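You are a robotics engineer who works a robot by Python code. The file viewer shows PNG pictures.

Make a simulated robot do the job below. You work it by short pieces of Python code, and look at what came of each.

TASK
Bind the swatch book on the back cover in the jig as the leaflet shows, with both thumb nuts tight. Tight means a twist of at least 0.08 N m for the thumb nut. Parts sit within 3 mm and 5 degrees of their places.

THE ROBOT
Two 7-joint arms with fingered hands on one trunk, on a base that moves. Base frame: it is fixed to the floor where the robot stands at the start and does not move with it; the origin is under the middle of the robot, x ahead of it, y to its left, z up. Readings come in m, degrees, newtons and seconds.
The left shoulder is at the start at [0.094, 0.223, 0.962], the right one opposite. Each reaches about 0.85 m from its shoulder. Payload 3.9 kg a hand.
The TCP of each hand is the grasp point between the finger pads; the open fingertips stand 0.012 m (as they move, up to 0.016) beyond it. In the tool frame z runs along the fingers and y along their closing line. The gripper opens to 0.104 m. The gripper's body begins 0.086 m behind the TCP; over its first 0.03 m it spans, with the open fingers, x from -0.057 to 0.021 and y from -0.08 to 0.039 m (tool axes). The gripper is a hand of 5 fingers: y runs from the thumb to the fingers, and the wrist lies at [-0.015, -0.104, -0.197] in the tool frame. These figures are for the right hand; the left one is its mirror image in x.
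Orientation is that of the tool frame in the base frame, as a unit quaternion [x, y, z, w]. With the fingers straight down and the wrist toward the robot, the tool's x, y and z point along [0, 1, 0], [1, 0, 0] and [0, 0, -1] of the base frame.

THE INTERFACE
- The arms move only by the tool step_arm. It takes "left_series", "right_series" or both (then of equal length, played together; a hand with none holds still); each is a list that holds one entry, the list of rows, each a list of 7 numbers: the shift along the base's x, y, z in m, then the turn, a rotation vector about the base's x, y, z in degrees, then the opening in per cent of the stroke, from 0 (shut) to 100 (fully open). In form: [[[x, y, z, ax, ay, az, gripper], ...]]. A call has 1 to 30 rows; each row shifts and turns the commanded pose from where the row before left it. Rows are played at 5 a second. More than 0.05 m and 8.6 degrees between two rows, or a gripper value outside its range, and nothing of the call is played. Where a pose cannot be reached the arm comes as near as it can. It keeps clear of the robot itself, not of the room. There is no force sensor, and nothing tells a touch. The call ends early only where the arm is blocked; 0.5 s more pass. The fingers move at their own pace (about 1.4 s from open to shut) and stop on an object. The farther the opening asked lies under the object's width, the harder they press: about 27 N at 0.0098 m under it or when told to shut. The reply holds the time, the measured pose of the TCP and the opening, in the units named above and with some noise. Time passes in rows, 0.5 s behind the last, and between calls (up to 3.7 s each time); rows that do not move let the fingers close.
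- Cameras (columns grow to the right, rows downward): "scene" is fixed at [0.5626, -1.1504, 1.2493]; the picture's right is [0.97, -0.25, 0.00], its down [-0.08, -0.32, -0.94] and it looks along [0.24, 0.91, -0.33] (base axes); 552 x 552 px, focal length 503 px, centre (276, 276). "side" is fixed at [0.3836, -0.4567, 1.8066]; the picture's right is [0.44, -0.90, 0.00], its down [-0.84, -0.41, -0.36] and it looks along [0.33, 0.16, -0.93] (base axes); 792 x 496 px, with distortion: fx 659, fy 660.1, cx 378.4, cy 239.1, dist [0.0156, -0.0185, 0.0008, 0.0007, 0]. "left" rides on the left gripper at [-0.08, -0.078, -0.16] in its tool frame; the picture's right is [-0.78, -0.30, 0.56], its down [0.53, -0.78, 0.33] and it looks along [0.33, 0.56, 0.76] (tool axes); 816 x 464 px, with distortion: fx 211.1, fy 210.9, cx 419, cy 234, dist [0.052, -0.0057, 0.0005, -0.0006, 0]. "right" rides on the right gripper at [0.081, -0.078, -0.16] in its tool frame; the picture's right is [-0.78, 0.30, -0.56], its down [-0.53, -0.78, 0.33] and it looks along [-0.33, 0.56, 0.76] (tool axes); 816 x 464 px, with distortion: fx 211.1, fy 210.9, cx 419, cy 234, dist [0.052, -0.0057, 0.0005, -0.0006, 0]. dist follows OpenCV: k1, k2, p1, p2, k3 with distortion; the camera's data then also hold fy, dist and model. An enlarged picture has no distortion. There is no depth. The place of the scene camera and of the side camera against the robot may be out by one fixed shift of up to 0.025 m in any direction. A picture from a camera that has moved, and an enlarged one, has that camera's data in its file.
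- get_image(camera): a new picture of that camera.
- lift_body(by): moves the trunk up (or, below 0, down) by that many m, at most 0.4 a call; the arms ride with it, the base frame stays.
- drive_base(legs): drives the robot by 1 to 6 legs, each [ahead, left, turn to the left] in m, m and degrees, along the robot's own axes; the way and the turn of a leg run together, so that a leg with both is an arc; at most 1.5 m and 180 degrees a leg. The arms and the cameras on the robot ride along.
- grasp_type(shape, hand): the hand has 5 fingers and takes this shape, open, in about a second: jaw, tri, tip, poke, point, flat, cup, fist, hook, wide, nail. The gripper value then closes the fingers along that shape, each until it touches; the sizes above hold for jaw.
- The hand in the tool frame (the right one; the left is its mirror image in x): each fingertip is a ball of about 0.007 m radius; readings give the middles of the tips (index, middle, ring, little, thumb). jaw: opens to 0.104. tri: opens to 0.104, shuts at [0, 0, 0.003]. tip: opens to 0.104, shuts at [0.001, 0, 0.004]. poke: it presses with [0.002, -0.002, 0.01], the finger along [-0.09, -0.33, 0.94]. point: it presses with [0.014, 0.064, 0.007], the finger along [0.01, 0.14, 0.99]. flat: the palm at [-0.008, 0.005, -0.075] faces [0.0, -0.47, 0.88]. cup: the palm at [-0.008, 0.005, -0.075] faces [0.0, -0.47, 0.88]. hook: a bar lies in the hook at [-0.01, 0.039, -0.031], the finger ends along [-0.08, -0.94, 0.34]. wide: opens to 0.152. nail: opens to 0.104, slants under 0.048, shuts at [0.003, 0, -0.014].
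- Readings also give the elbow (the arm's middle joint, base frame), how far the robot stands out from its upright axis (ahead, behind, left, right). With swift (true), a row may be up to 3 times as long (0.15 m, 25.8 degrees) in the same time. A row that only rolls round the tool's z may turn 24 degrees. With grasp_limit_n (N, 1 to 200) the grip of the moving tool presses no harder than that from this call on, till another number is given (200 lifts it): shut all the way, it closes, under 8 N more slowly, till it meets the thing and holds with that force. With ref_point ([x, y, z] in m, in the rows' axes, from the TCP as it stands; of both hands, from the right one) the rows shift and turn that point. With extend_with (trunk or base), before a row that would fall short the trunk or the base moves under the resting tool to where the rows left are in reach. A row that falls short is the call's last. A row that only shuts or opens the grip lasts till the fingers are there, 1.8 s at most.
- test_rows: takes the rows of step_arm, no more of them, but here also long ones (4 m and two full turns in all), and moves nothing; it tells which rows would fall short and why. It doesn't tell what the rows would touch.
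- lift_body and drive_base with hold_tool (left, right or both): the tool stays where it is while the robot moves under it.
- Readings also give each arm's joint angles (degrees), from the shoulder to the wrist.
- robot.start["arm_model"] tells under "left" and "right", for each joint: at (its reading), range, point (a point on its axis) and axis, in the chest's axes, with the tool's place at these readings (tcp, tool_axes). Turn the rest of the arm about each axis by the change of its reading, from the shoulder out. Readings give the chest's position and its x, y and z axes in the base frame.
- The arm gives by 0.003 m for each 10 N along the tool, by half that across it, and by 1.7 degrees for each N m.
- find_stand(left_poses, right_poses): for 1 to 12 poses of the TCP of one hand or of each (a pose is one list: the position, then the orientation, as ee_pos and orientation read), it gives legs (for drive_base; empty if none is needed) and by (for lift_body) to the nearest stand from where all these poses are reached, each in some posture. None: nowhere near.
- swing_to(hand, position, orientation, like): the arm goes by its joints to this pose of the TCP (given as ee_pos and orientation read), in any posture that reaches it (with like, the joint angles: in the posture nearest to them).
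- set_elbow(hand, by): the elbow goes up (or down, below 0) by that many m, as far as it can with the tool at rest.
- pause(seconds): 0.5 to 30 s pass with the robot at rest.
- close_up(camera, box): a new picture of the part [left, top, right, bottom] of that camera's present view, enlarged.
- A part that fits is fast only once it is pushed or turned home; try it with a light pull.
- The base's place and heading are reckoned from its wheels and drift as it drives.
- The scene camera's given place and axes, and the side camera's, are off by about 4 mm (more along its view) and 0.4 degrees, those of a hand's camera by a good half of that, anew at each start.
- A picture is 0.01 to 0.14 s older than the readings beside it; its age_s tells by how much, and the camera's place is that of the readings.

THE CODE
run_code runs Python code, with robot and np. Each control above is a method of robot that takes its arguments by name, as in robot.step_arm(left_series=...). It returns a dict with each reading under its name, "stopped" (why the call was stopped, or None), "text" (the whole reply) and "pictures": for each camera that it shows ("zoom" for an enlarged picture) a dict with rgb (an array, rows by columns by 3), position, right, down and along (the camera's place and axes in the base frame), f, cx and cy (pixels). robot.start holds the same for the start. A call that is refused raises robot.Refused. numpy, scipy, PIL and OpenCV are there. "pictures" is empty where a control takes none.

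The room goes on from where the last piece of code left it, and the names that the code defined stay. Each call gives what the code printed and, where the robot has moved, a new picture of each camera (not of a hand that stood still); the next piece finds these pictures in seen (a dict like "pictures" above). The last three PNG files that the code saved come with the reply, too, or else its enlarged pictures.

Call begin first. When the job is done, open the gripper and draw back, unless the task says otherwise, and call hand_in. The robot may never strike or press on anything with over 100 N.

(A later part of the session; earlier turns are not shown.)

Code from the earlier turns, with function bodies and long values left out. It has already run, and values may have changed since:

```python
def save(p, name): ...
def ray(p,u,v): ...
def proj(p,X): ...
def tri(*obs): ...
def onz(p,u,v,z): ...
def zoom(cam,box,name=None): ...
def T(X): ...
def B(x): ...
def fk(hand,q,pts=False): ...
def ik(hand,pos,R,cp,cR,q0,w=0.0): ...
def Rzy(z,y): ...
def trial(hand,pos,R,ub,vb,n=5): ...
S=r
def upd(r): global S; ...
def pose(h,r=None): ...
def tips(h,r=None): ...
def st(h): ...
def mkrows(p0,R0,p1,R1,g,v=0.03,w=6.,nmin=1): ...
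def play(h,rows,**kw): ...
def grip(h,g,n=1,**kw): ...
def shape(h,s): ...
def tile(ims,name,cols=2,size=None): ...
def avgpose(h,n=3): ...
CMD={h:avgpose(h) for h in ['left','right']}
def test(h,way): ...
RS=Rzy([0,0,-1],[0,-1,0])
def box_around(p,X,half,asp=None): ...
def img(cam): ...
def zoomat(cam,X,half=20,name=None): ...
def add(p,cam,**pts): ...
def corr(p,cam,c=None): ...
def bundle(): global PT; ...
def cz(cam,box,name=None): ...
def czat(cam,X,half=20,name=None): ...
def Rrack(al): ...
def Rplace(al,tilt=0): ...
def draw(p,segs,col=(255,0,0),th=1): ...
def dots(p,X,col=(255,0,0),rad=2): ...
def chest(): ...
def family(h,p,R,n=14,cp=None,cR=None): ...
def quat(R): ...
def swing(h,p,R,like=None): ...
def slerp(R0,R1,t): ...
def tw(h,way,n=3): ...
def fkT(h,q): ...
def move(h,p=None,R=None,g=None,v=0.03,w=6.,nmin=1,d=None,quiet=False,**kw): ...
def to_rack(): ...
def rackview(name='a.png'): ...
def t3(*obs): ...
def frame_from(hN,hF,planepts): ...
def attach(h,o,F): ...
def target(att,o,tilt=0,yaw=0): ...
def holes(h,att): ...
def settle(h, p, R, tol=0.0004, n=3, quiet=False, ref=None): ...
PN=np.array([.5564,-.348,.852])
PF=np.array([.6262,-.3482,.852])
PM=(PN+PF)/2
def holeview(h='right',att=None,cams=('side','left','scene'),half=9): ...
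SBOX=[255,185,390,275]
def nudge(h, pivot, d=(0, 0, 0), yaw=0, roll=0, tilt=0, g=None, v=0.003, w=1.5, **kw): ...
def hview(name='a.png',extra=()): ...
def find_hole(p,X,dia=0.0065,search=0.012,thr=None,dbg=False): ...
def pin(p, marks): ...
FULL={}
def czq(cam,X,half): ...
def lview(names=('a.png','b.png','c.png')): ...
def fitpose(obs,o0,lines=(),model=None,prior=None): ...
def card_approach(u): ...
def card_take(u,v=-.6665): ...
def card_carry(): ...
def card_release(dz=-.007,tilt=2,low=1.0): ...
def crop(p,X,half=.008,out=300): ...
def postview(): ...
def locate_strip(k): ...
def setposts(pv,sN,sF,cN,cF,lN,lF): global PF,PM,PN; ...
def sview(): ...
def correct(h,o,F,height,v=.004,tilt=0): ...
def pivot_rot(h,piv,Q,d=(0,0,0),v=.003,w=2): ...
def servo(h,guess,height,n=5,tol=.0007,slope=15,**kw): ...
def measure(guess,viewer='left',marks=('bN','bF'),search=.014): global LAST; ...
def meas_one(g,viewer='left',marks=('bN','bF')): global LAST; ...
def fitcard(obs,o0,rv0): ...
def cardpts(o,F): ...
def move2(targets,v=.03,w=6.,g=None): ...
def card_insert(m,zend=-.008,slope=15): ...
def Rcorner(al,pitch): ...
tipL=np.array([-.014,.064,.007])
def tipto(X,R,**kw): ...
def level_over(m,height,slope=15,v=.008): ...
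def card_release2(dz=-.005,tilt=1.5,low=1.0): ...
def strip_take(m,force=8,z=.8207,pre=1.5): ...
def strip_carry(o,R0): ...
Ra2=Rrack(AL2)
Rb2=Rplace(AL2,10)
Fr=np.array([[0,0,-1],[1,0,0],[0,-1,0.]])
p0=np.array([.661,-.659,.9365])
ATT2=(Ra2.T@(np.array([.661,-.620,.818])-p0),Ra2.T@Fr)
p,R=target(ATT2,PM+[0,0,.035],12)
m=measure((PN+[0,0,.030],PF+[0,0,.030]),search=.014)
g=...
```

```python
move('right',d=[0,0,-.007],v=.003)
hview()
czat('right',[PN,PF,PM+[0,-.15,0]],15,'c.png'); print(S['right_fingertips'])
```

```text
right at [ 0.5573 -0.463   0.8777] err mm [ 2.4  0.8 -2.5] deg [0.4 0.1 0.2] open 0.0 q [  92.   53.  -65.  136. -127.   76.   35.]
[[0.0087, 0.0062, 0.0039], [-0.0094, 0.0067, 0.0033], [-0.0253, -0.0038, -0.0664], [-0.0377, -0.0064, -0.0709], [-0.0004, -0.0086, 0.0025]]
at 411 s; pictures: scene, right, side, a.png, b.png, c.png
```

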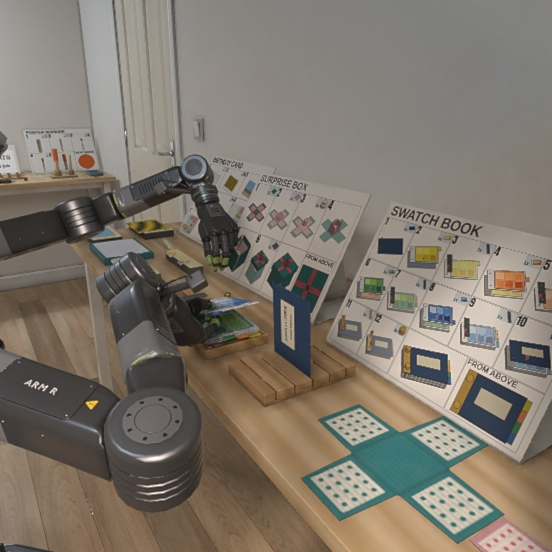

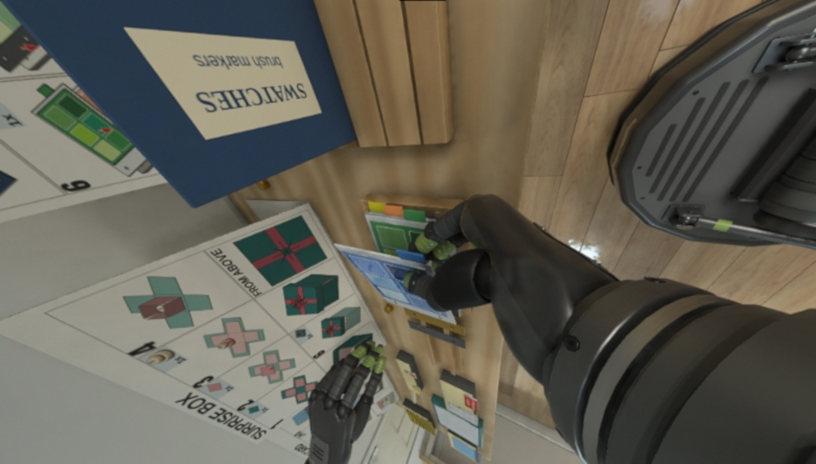

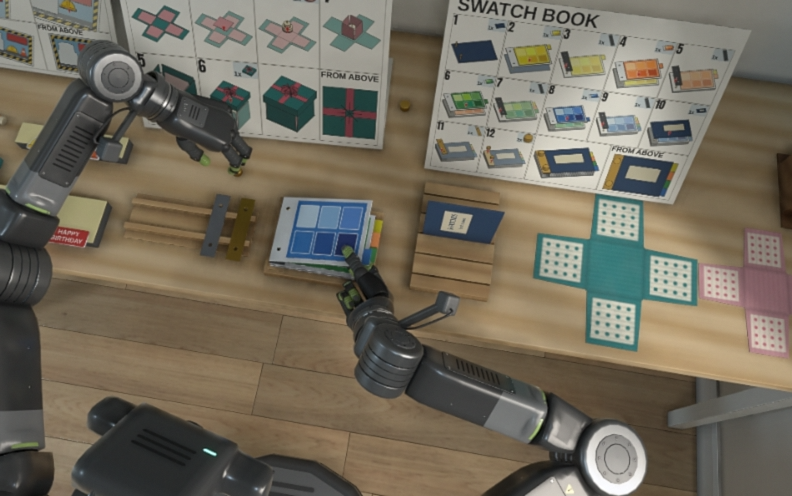

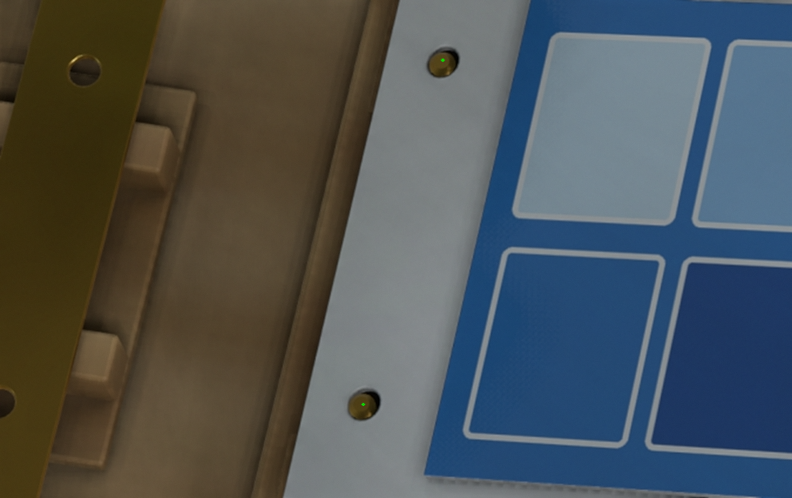

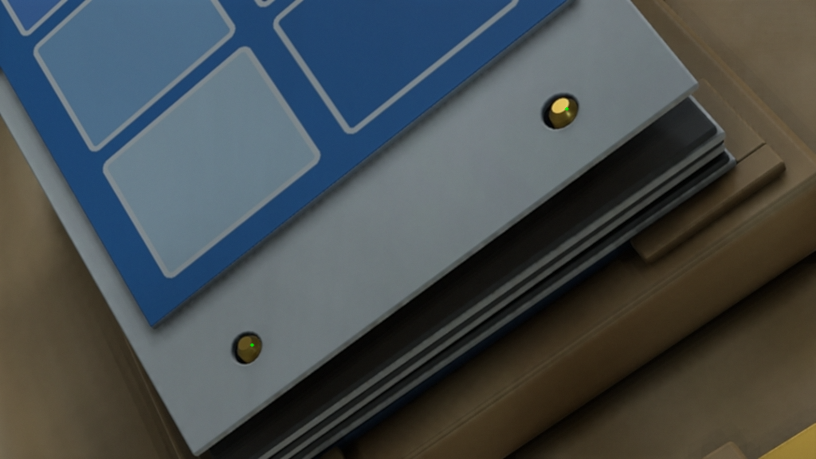

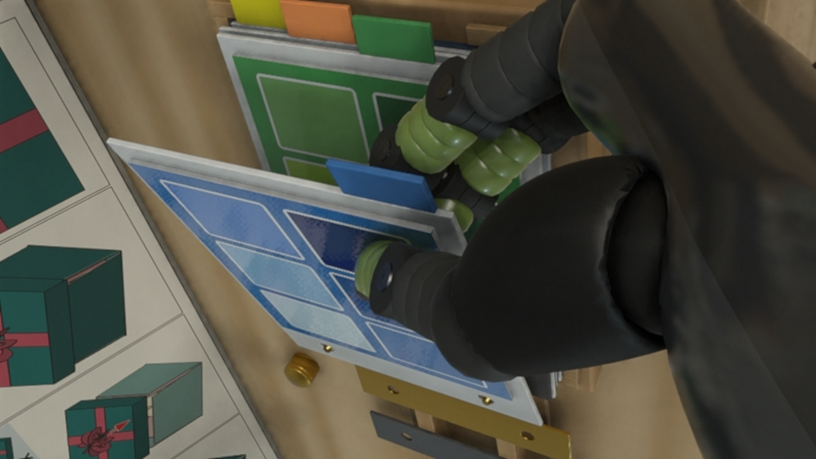

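```python
move('right',d=[0,0,-.004],v=.003)
z=card_release2(dz=-.002,tilt=0,low=.75)
hz=czat('left',[PN,PF,PN-[0,0,.02],PF-[0,0,.02],PN+[0,0,.01],PF+[0,0,.01]],10,'c.png')
```

```text
right at [ 0.5576 -0.4638  0.8756] err mm [ 2.6  0.  -0.6] deg [0.4 0.1 0.2] open 0.0007 q [  91.   53.  -65.  136. -127.   76.   35.]
right at [ 0.5567 -0.4624  0.8741] err mm [ 1.8  1.4 -0.1] deg [ 0.1 -0.1  0.1] open 0.0007 q [  91.   53.  -65.  136. -128.   76.   35.]
right at [ 0.5511 -0.4702  0.8691] err mm [ 3.2  0.6 -2.8] deg [0.3 0.1 0.2] open 0.0097 q [  90.   55.  -65.  138. -128.   75.   35.]
right at [ 0.5437 -0.4767  0.8659] err mm [ 1.8  0.1 -1.5] deg [0.5 0.  0.2] open 0.0097 q [  89.   57.  -64.  139. -128.   74.   35.]
right at [ 0.538  -0.4835  0.8618] err mm [ 2.1 -0.7 -1.1] deg [0.4 0.1 0.2] open 0.0097 q [  88.   59.  -64.  141. -128.   73.   35.]
right at [ 0.5288 -0.4922  0.8601] err mm [ 2.9  0.6 -1.3] deg [ 0.3 -0.1  0.2] open 0.0098 q [  87.   62.  -64.  143. -128.   72.   34.]
at 420 s; pictures: scene, right, side, a.png, b.png, c.png
```

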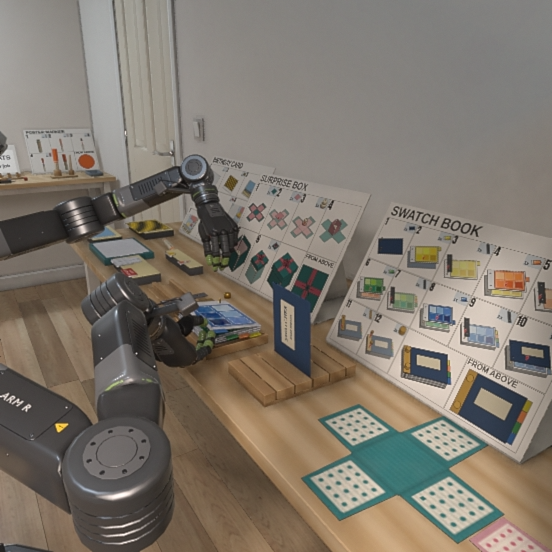

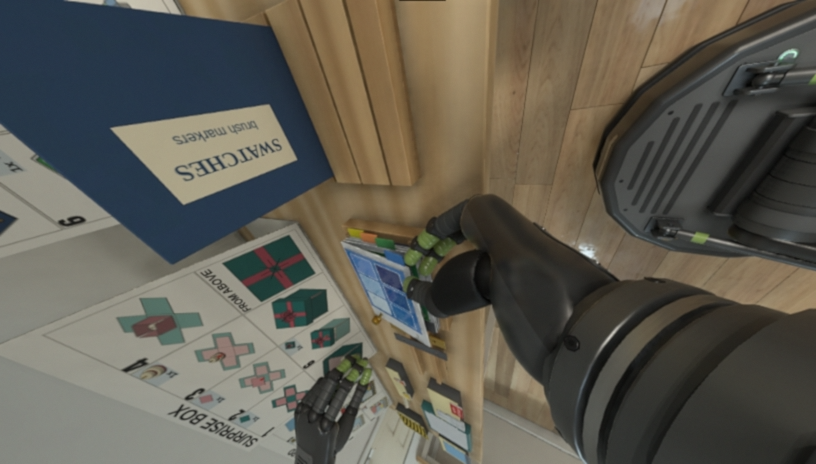

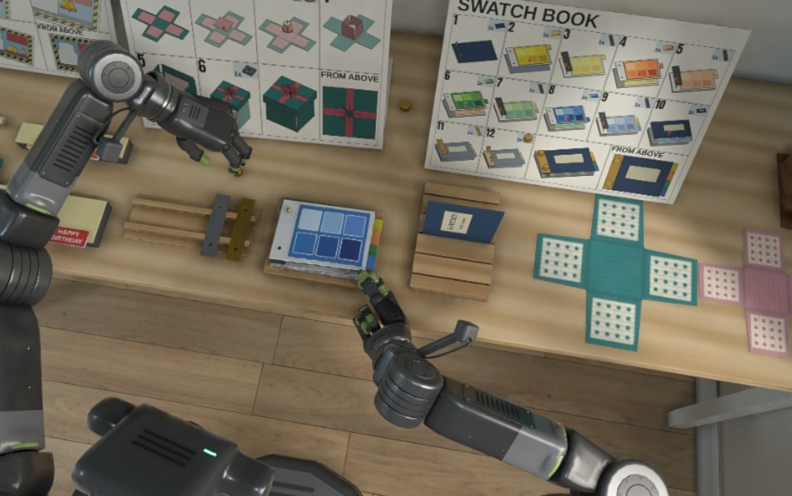

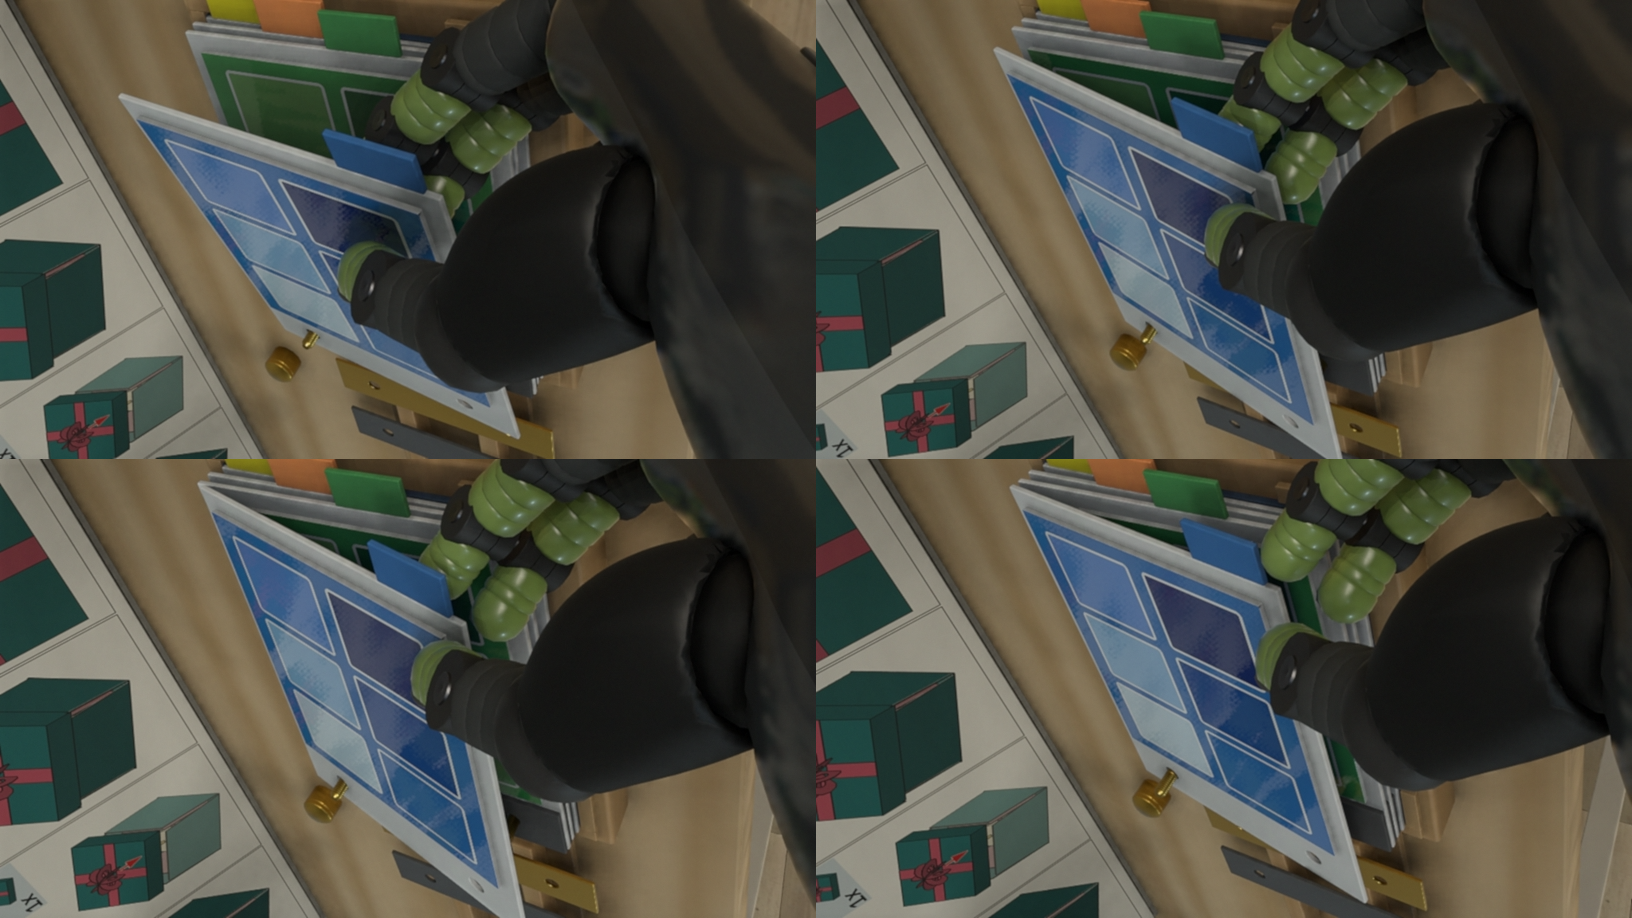

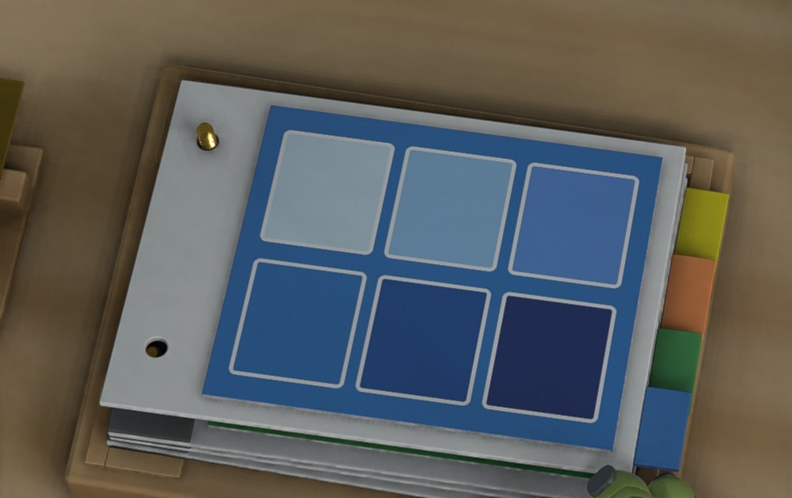

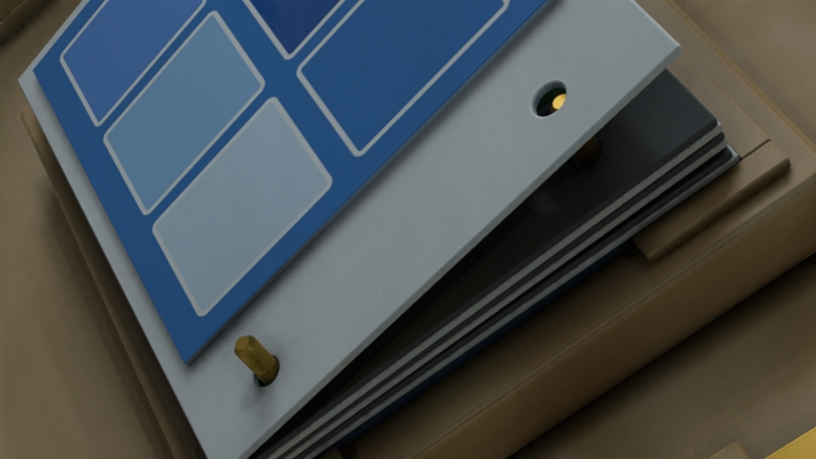

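```python
zs=czat('side',[PN,PN+[.012,.012,0],PN-[.012,.012,0]],4); zl=czat('left',[PN,PN+[.012,.012,0],PN-[.012,.012,0]],4)
a=find_hole(zs,PN+[0,0,.003],dbg=True); b=find_hole(zl,PN+[0,0,.003],dbg=True); print(a,b)
zr=czat('right',[[.56,-.49,.85],[.53,-.49,.83],[.59,-.49,.83],[.53,-.46,.87]],10)
zc=cz('scene',[165,285,270,370])
tile([dots(zs,[PN],(0,255,0),2),dots(zl,[PN],(0,255,0),2)],'a.png',cols=1); save(zr,'b.png'); save(zc,'c.png')
print(tips('right'))
```

```text
(np.float64(0.10288951852351343), array([415.8543, 240.9283]), np.float64(0.00649553696145841), 0.2)
(np.float64(0.21833422662898008), array([371.6939, 227.4945]), np.float64(0.007203505720223703), 0.2)
[415.8543 240.9283] [371.6939 227.4945]
[[ 0.538  -0.4984  0.8515]
 [ 0.5266 -0.4859  0.847 ]
 [ 0.4609 -0.5132  0.8637]
 [ 0.4495 -0.5061  0.8635]
 [ 0.5296 -0.4877  0.8714]]
at 420 s; pictures: a.png, b.png, c.png
```

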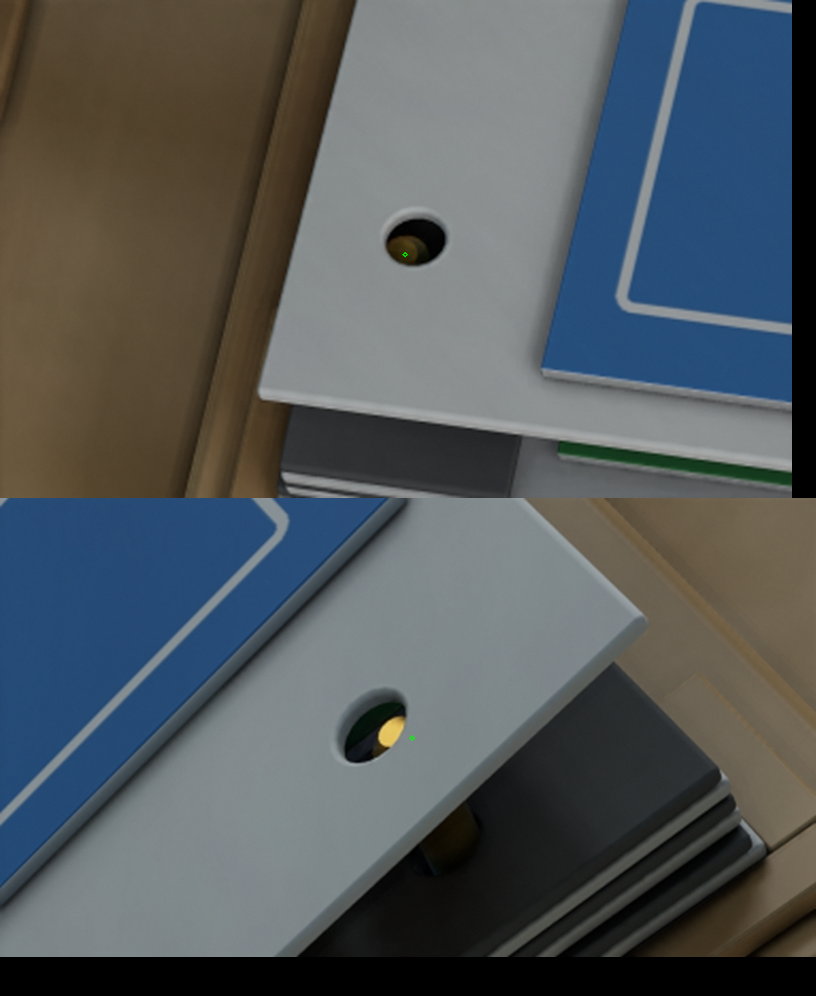

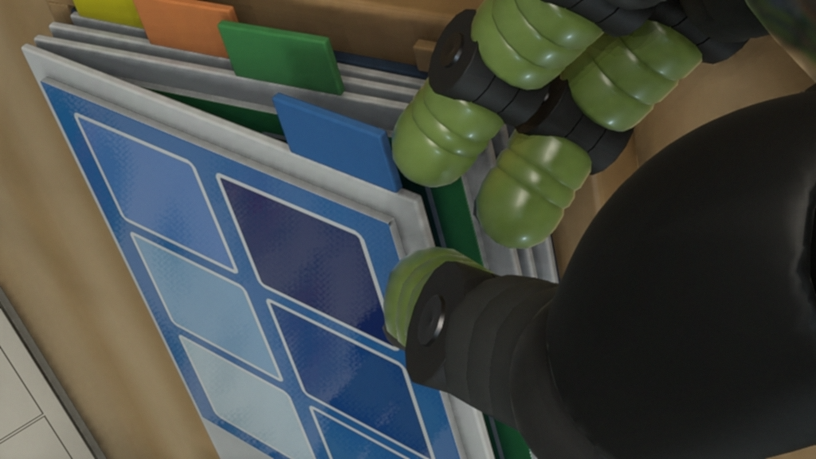

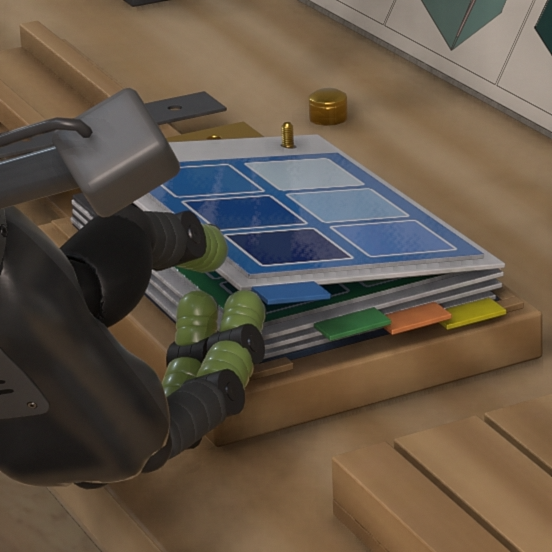

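```python
move('right',d=[0,-.004,-.002],v=.003)
move('right',d=[0,-.006,0],v=.003)
def look3():
    zs=czat('side',[PN,PN+[.012,.012,0],PN-[.012,.012,0]],4); zl=czat('left',[PN,PN+[.012,.012,0],PN-[.012,.012,0]],4)
    zr=czat('right',[[.56,-.49,.85],[.53,-.49,.83],[.59,-.49,.83],[.53,-.46,.87]],10)
    zc=cz('scene',[165,285,270,370])
    tile([zs,zl],'a.png',cols=1); save(zr,'b.png'); save(zc,'c.png'); return zs,zl,zr,zc
_=look3()
```

```text
right at [ 0.5284 -0.4971  0.8573] err mm [ 2.5 -0.3 -2.1] deg [ 0.3 -0.1  0.2] open 0.0106 q [  86.   63.  -64.  143. -128.   71.   34.]
right at [ 0.5294 -0.5028  0.8557] err mm [ 3.5  0.  -3.7] deg [0.3 0.  0.2] open 0.0123 q [  86.   65.  -63.  143. -127.   69.   33.]
at 422 s; pictures: scene, right, side, a.png, b.png, c.png
```

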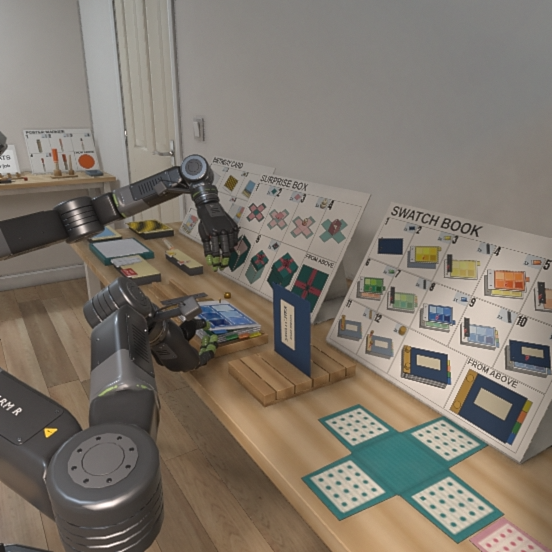

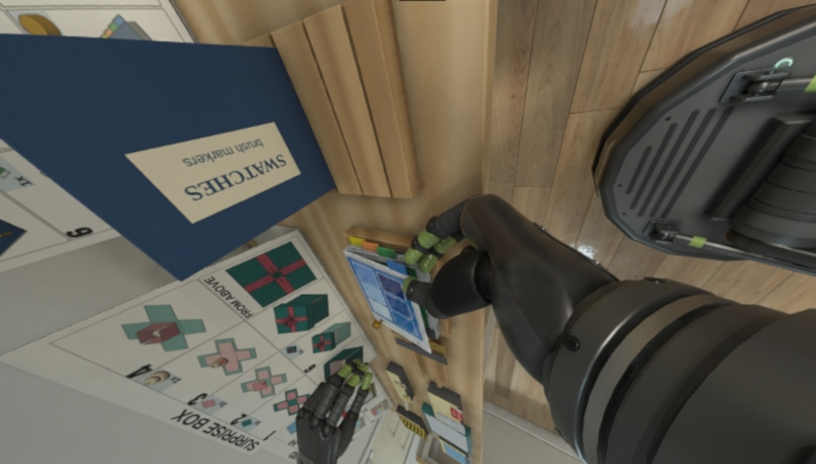

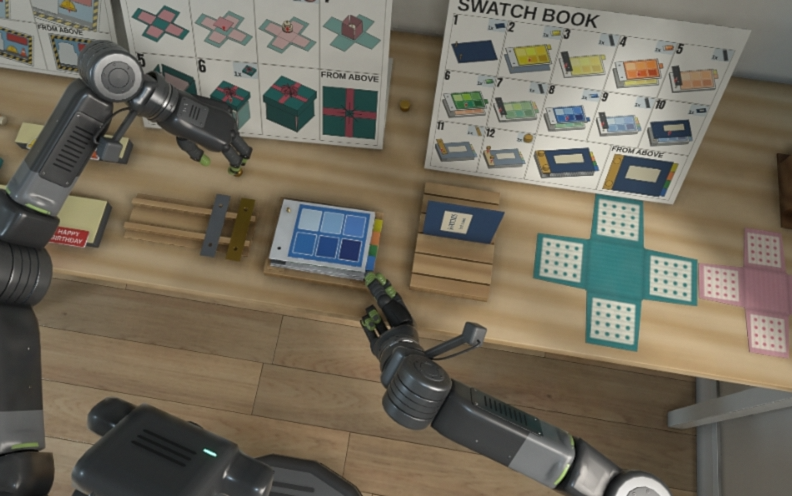

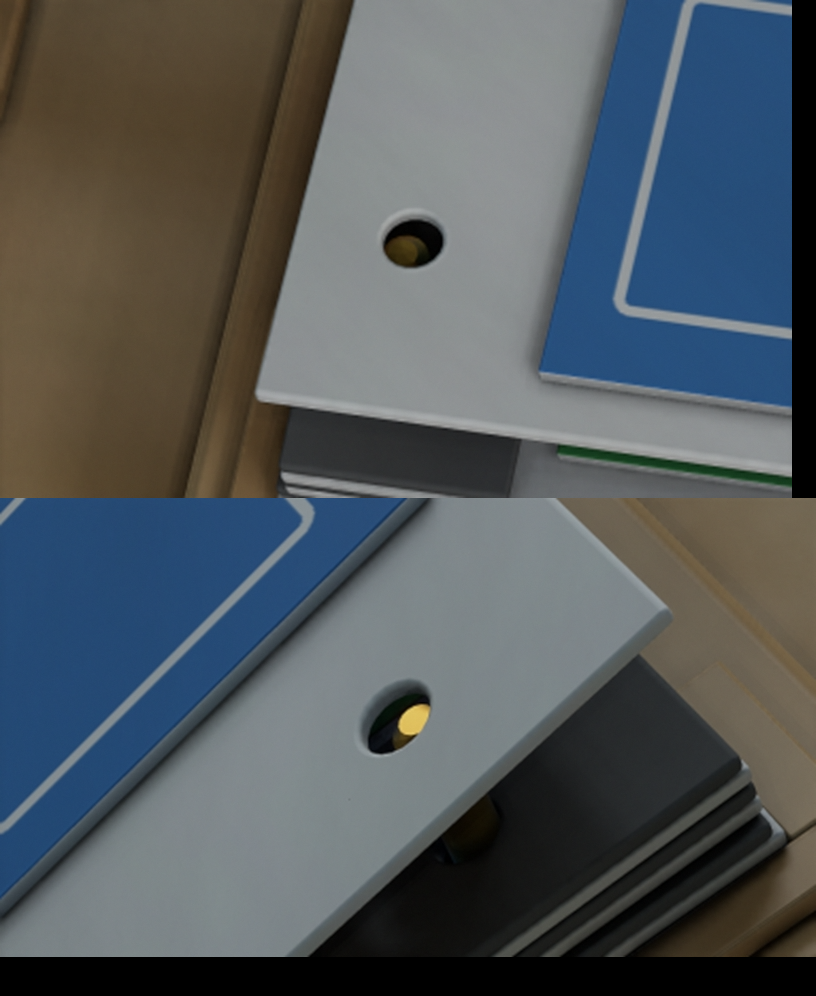

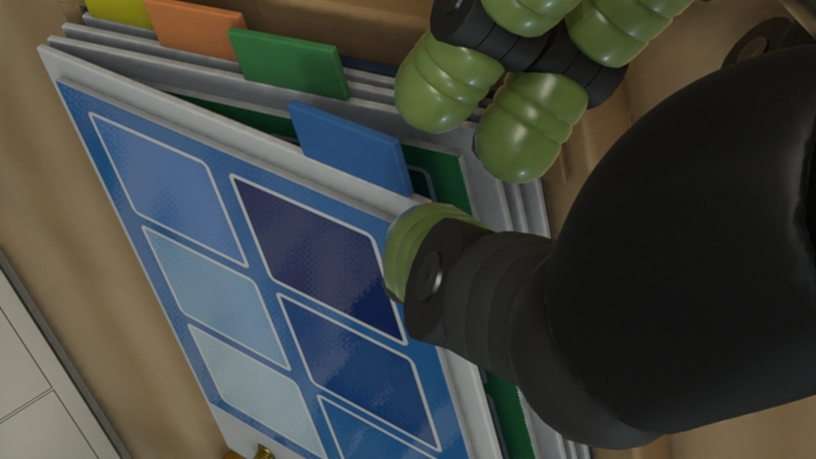

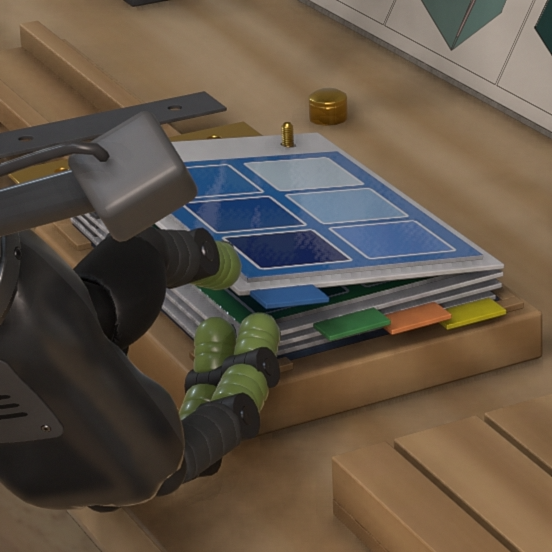

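```python
move('right',d=[0,-.012,.002],v=.006,quiet=True)
move('right',d=[0,-.005,.07],v=.02)
print(tipL, RS, CMD['left'])
```

```text
right at [ 0.528  -0.521   0.9304] err mm [ 2.1 -1.3 -1. ] deg [0.4 0.1 0.2] open 0.0124 q [  97.   67.  -57.  140. -110.   74.   28.]
[-0.014  0.064  0.007] [[ 1.  0.  0.]
 [ 0. -1.  0.]
 [ 0.  0. -1.]] (array([ 0.67 , -0.235,  0.89 ]), array([[ 1.,  0.,  0.],
       [ 0., -1.,  0.],
       [ 0.,  0., -1.]]))
at 424 s; pictures: scene, right, side
```

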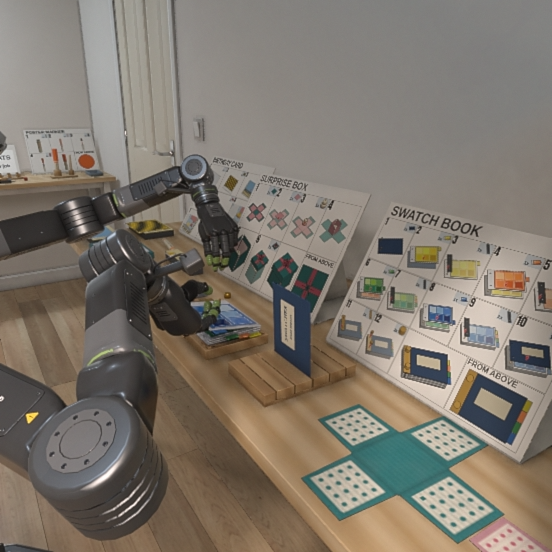

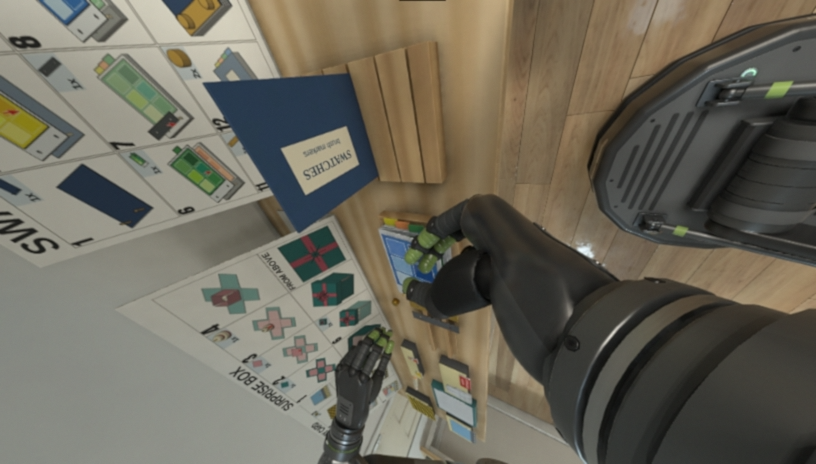

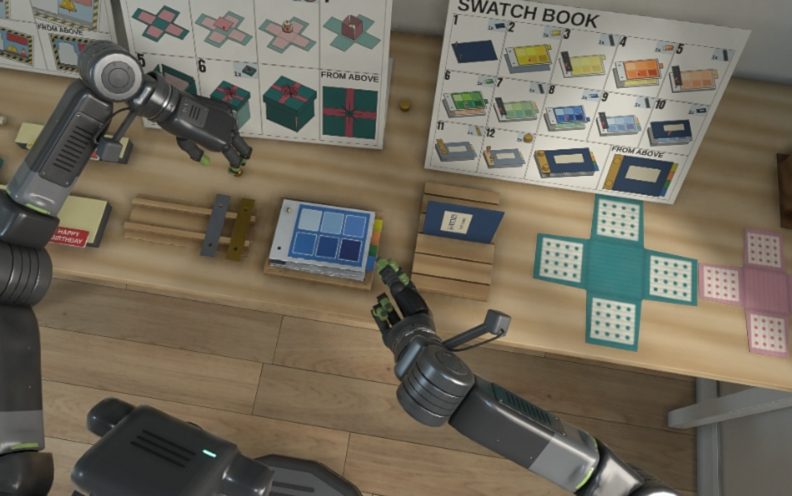

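```python
move('left',[.62,-.26,.92],RS,quiet=True)
shape('left','point')
tipto([.574,-.349,.89],RS,quiet=True)
tipto([.574,-.349,.858],RS,v=.01)
print(tips('left'))
o_=sview()
```

```text
left at [ 0.5875 -0.2849  0.8655] err mm [-0.5  0.1  0.5] deg [0. 0. 0.] open 0.0956 q [104.  31. -66.  83. 107. -83. -38.]
[[ 0.5731 -0.3475  0.8656]
 [ 0.5959 -0.2775  0.9222]
 [ 0.613  -0.2752  0.9278]
 [ 0.6247 -0.2752  0.9321]
 [ 0.5693 -0.3167  0.8928]]
at 429 s; pictures: scene, left, side, a.png, b.png, c.png
```

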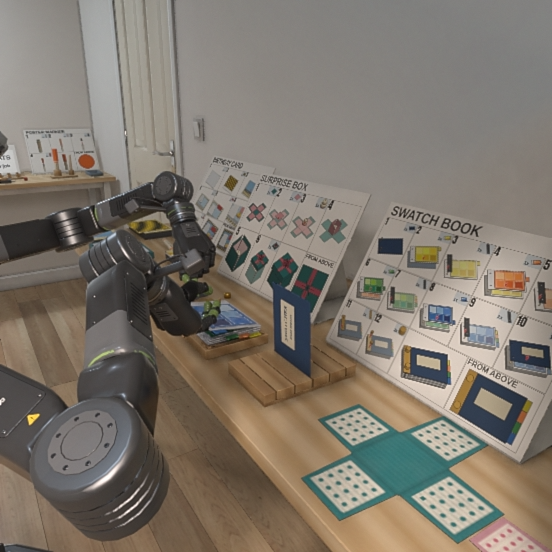

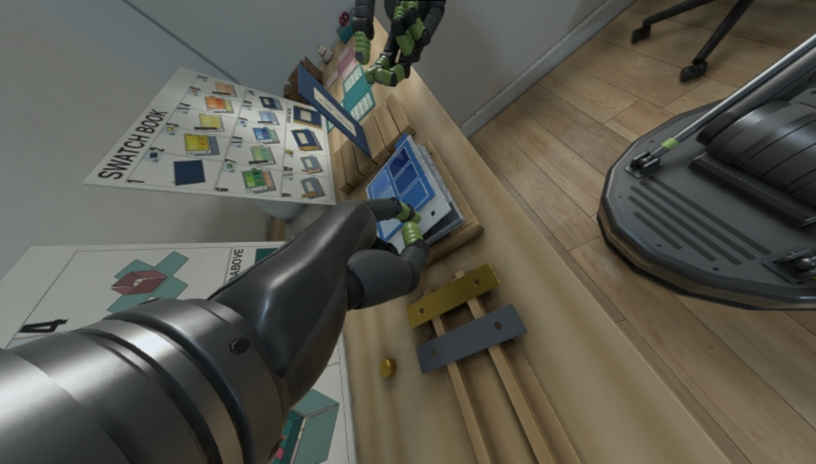

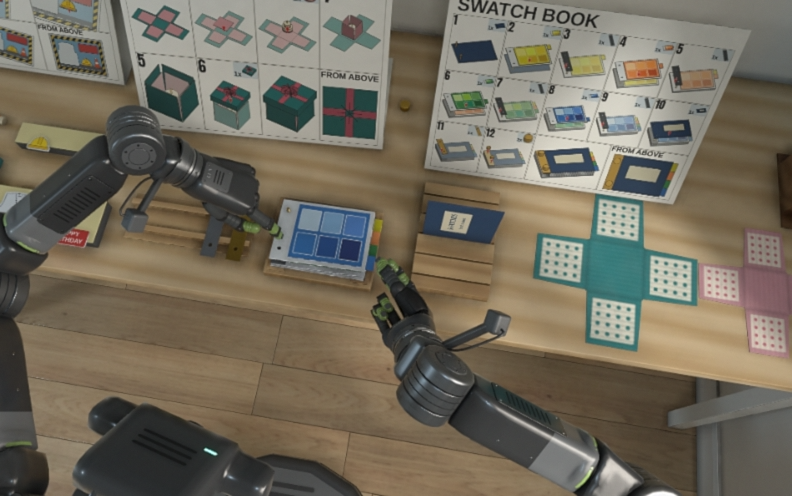

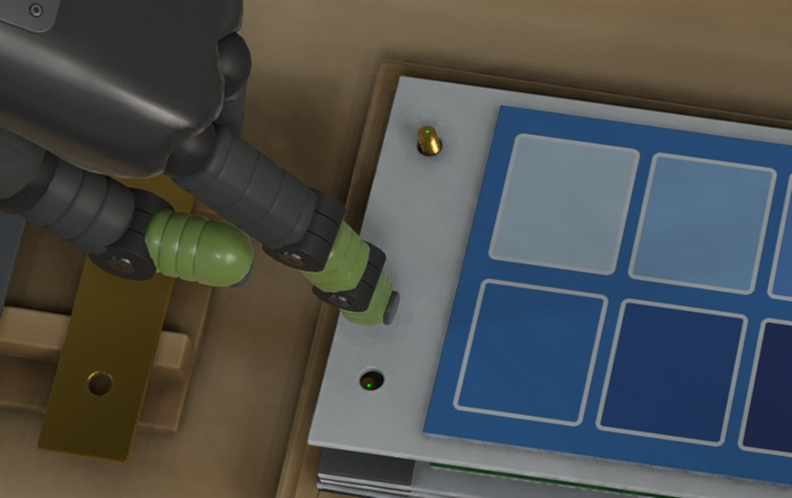

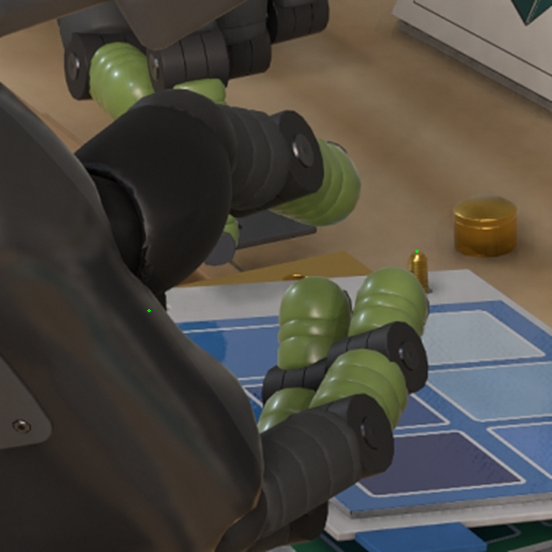

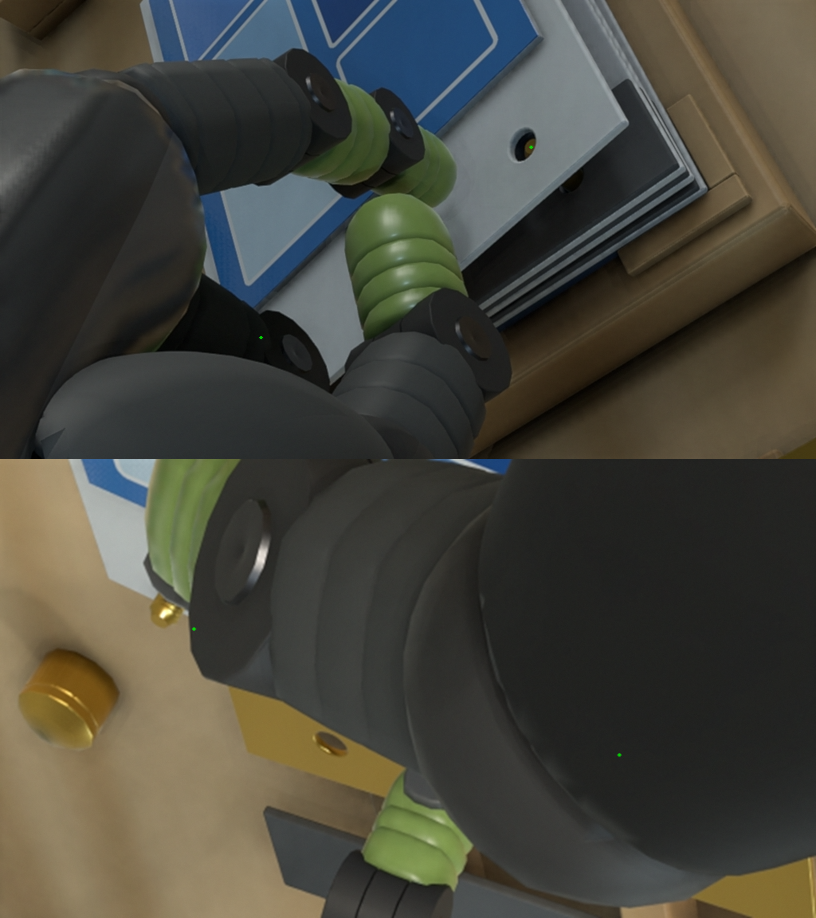

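```python
tipto([.574,-.352,.851],RS,v=.003)
ims=[czat('left',[PN,PN+[.03,.012,0],PN-[.02,.012,0.02]],4)]
tipto([.5735,-.352,.848],RS,v=.002)
ims+=[czat('left',[PN,PN+[.03,.012,0],PN-[.02,.012,0.02]],4)]
tile(ims,'a.png',cols=1); z=cz('side',SBOX,'b.png')
```

```text
left at [ 0.5886 -0.2869  0.8593] err mm [0.6 1.1 1.3] deg [-0.  -0.1  0. ] open 0.0956 q [103.  31. -66.  83. 106. -82. -38.]
left at [ 0.5874 -0.2862  0.8551] err mm [-0.1  1.8  0.1] deg [-0.  -0.1  0. ] open 0.0956 q [103.  31. -66.  83. 106. -82. -38.]
at 431 s; pictures: scene, left, side, a.png, b.png
```

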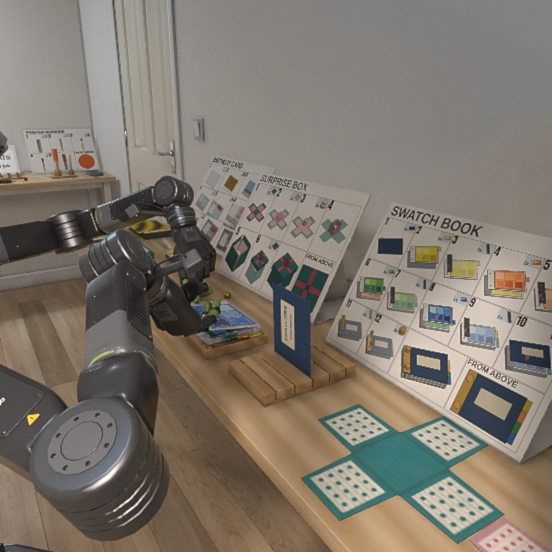

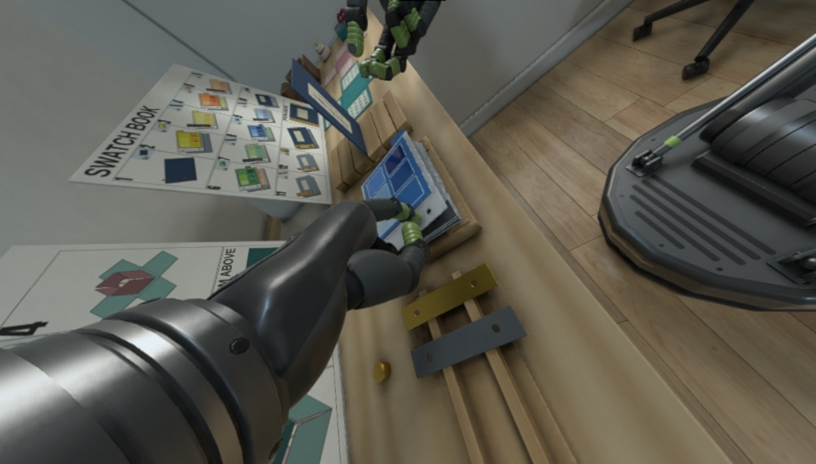

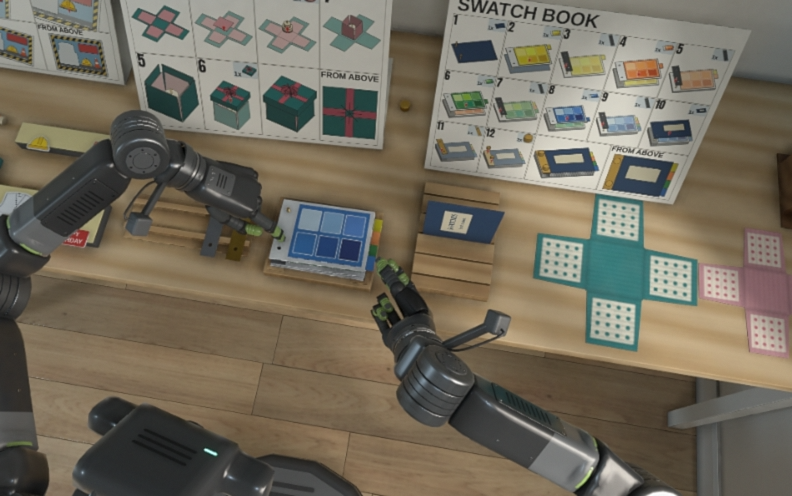

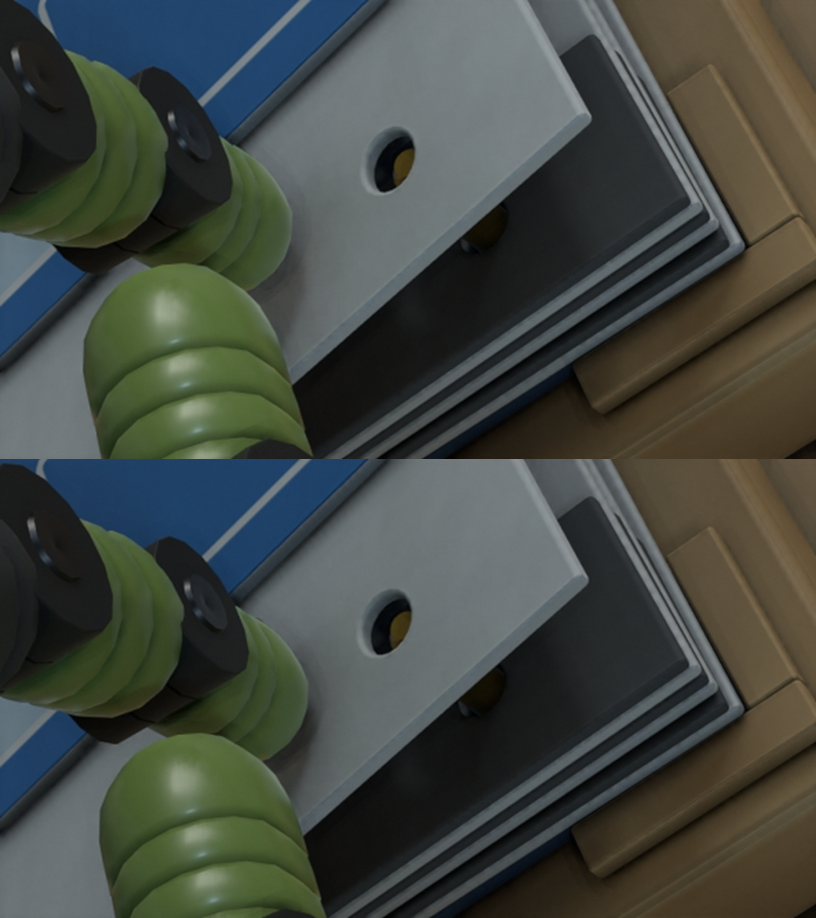

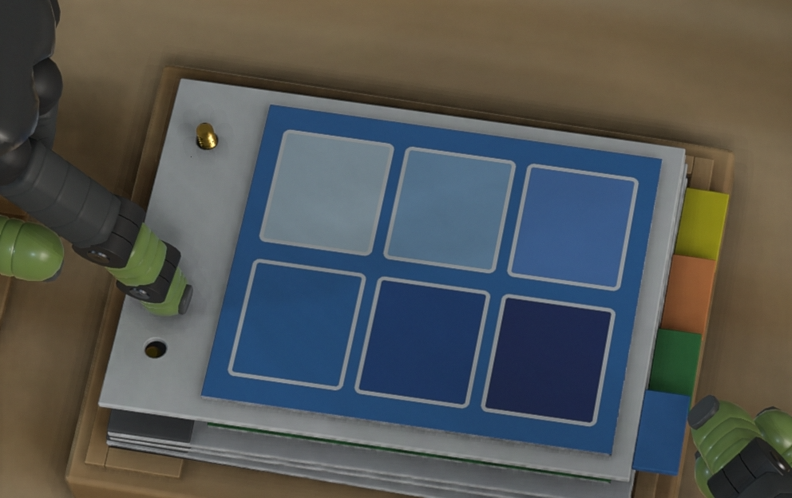

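```python
ims=[]
for X in ([.5728,-.352,.8465],[.572,-.352,.845]):
    tipto(X,RS,v=.002); print(S['left_fingertips'][0])
    ims+=[czat('left',[PN,PN+[.03,.012,0],PN-[.02,.012,0.02]],4)]
tile(ims,'a.png',cols=1); z=cz('side',SBOX,'b.png')
```

```text
left at [ 0.5867 -0.2889  0.8539] err mm [-0.1 -0.9  0.4] deg [0. 0. 0.] open 0.0956 q [103.  32. -66.  84. 106. -82. -37.]
[-0.0144, 0.0626, -0.0001]
left at [ 0.5858 -0.2858  0.8518] err mm [-0.2  2.2 -0.2] deg [0. 0. 0.] open 0.0956 q [103.  32. -66.  84. 106. -81. -37.]
[-0.0144, 0.0626, -0.0001]
at 432 s; pictures: scene, left, side, a.png, b.png
```

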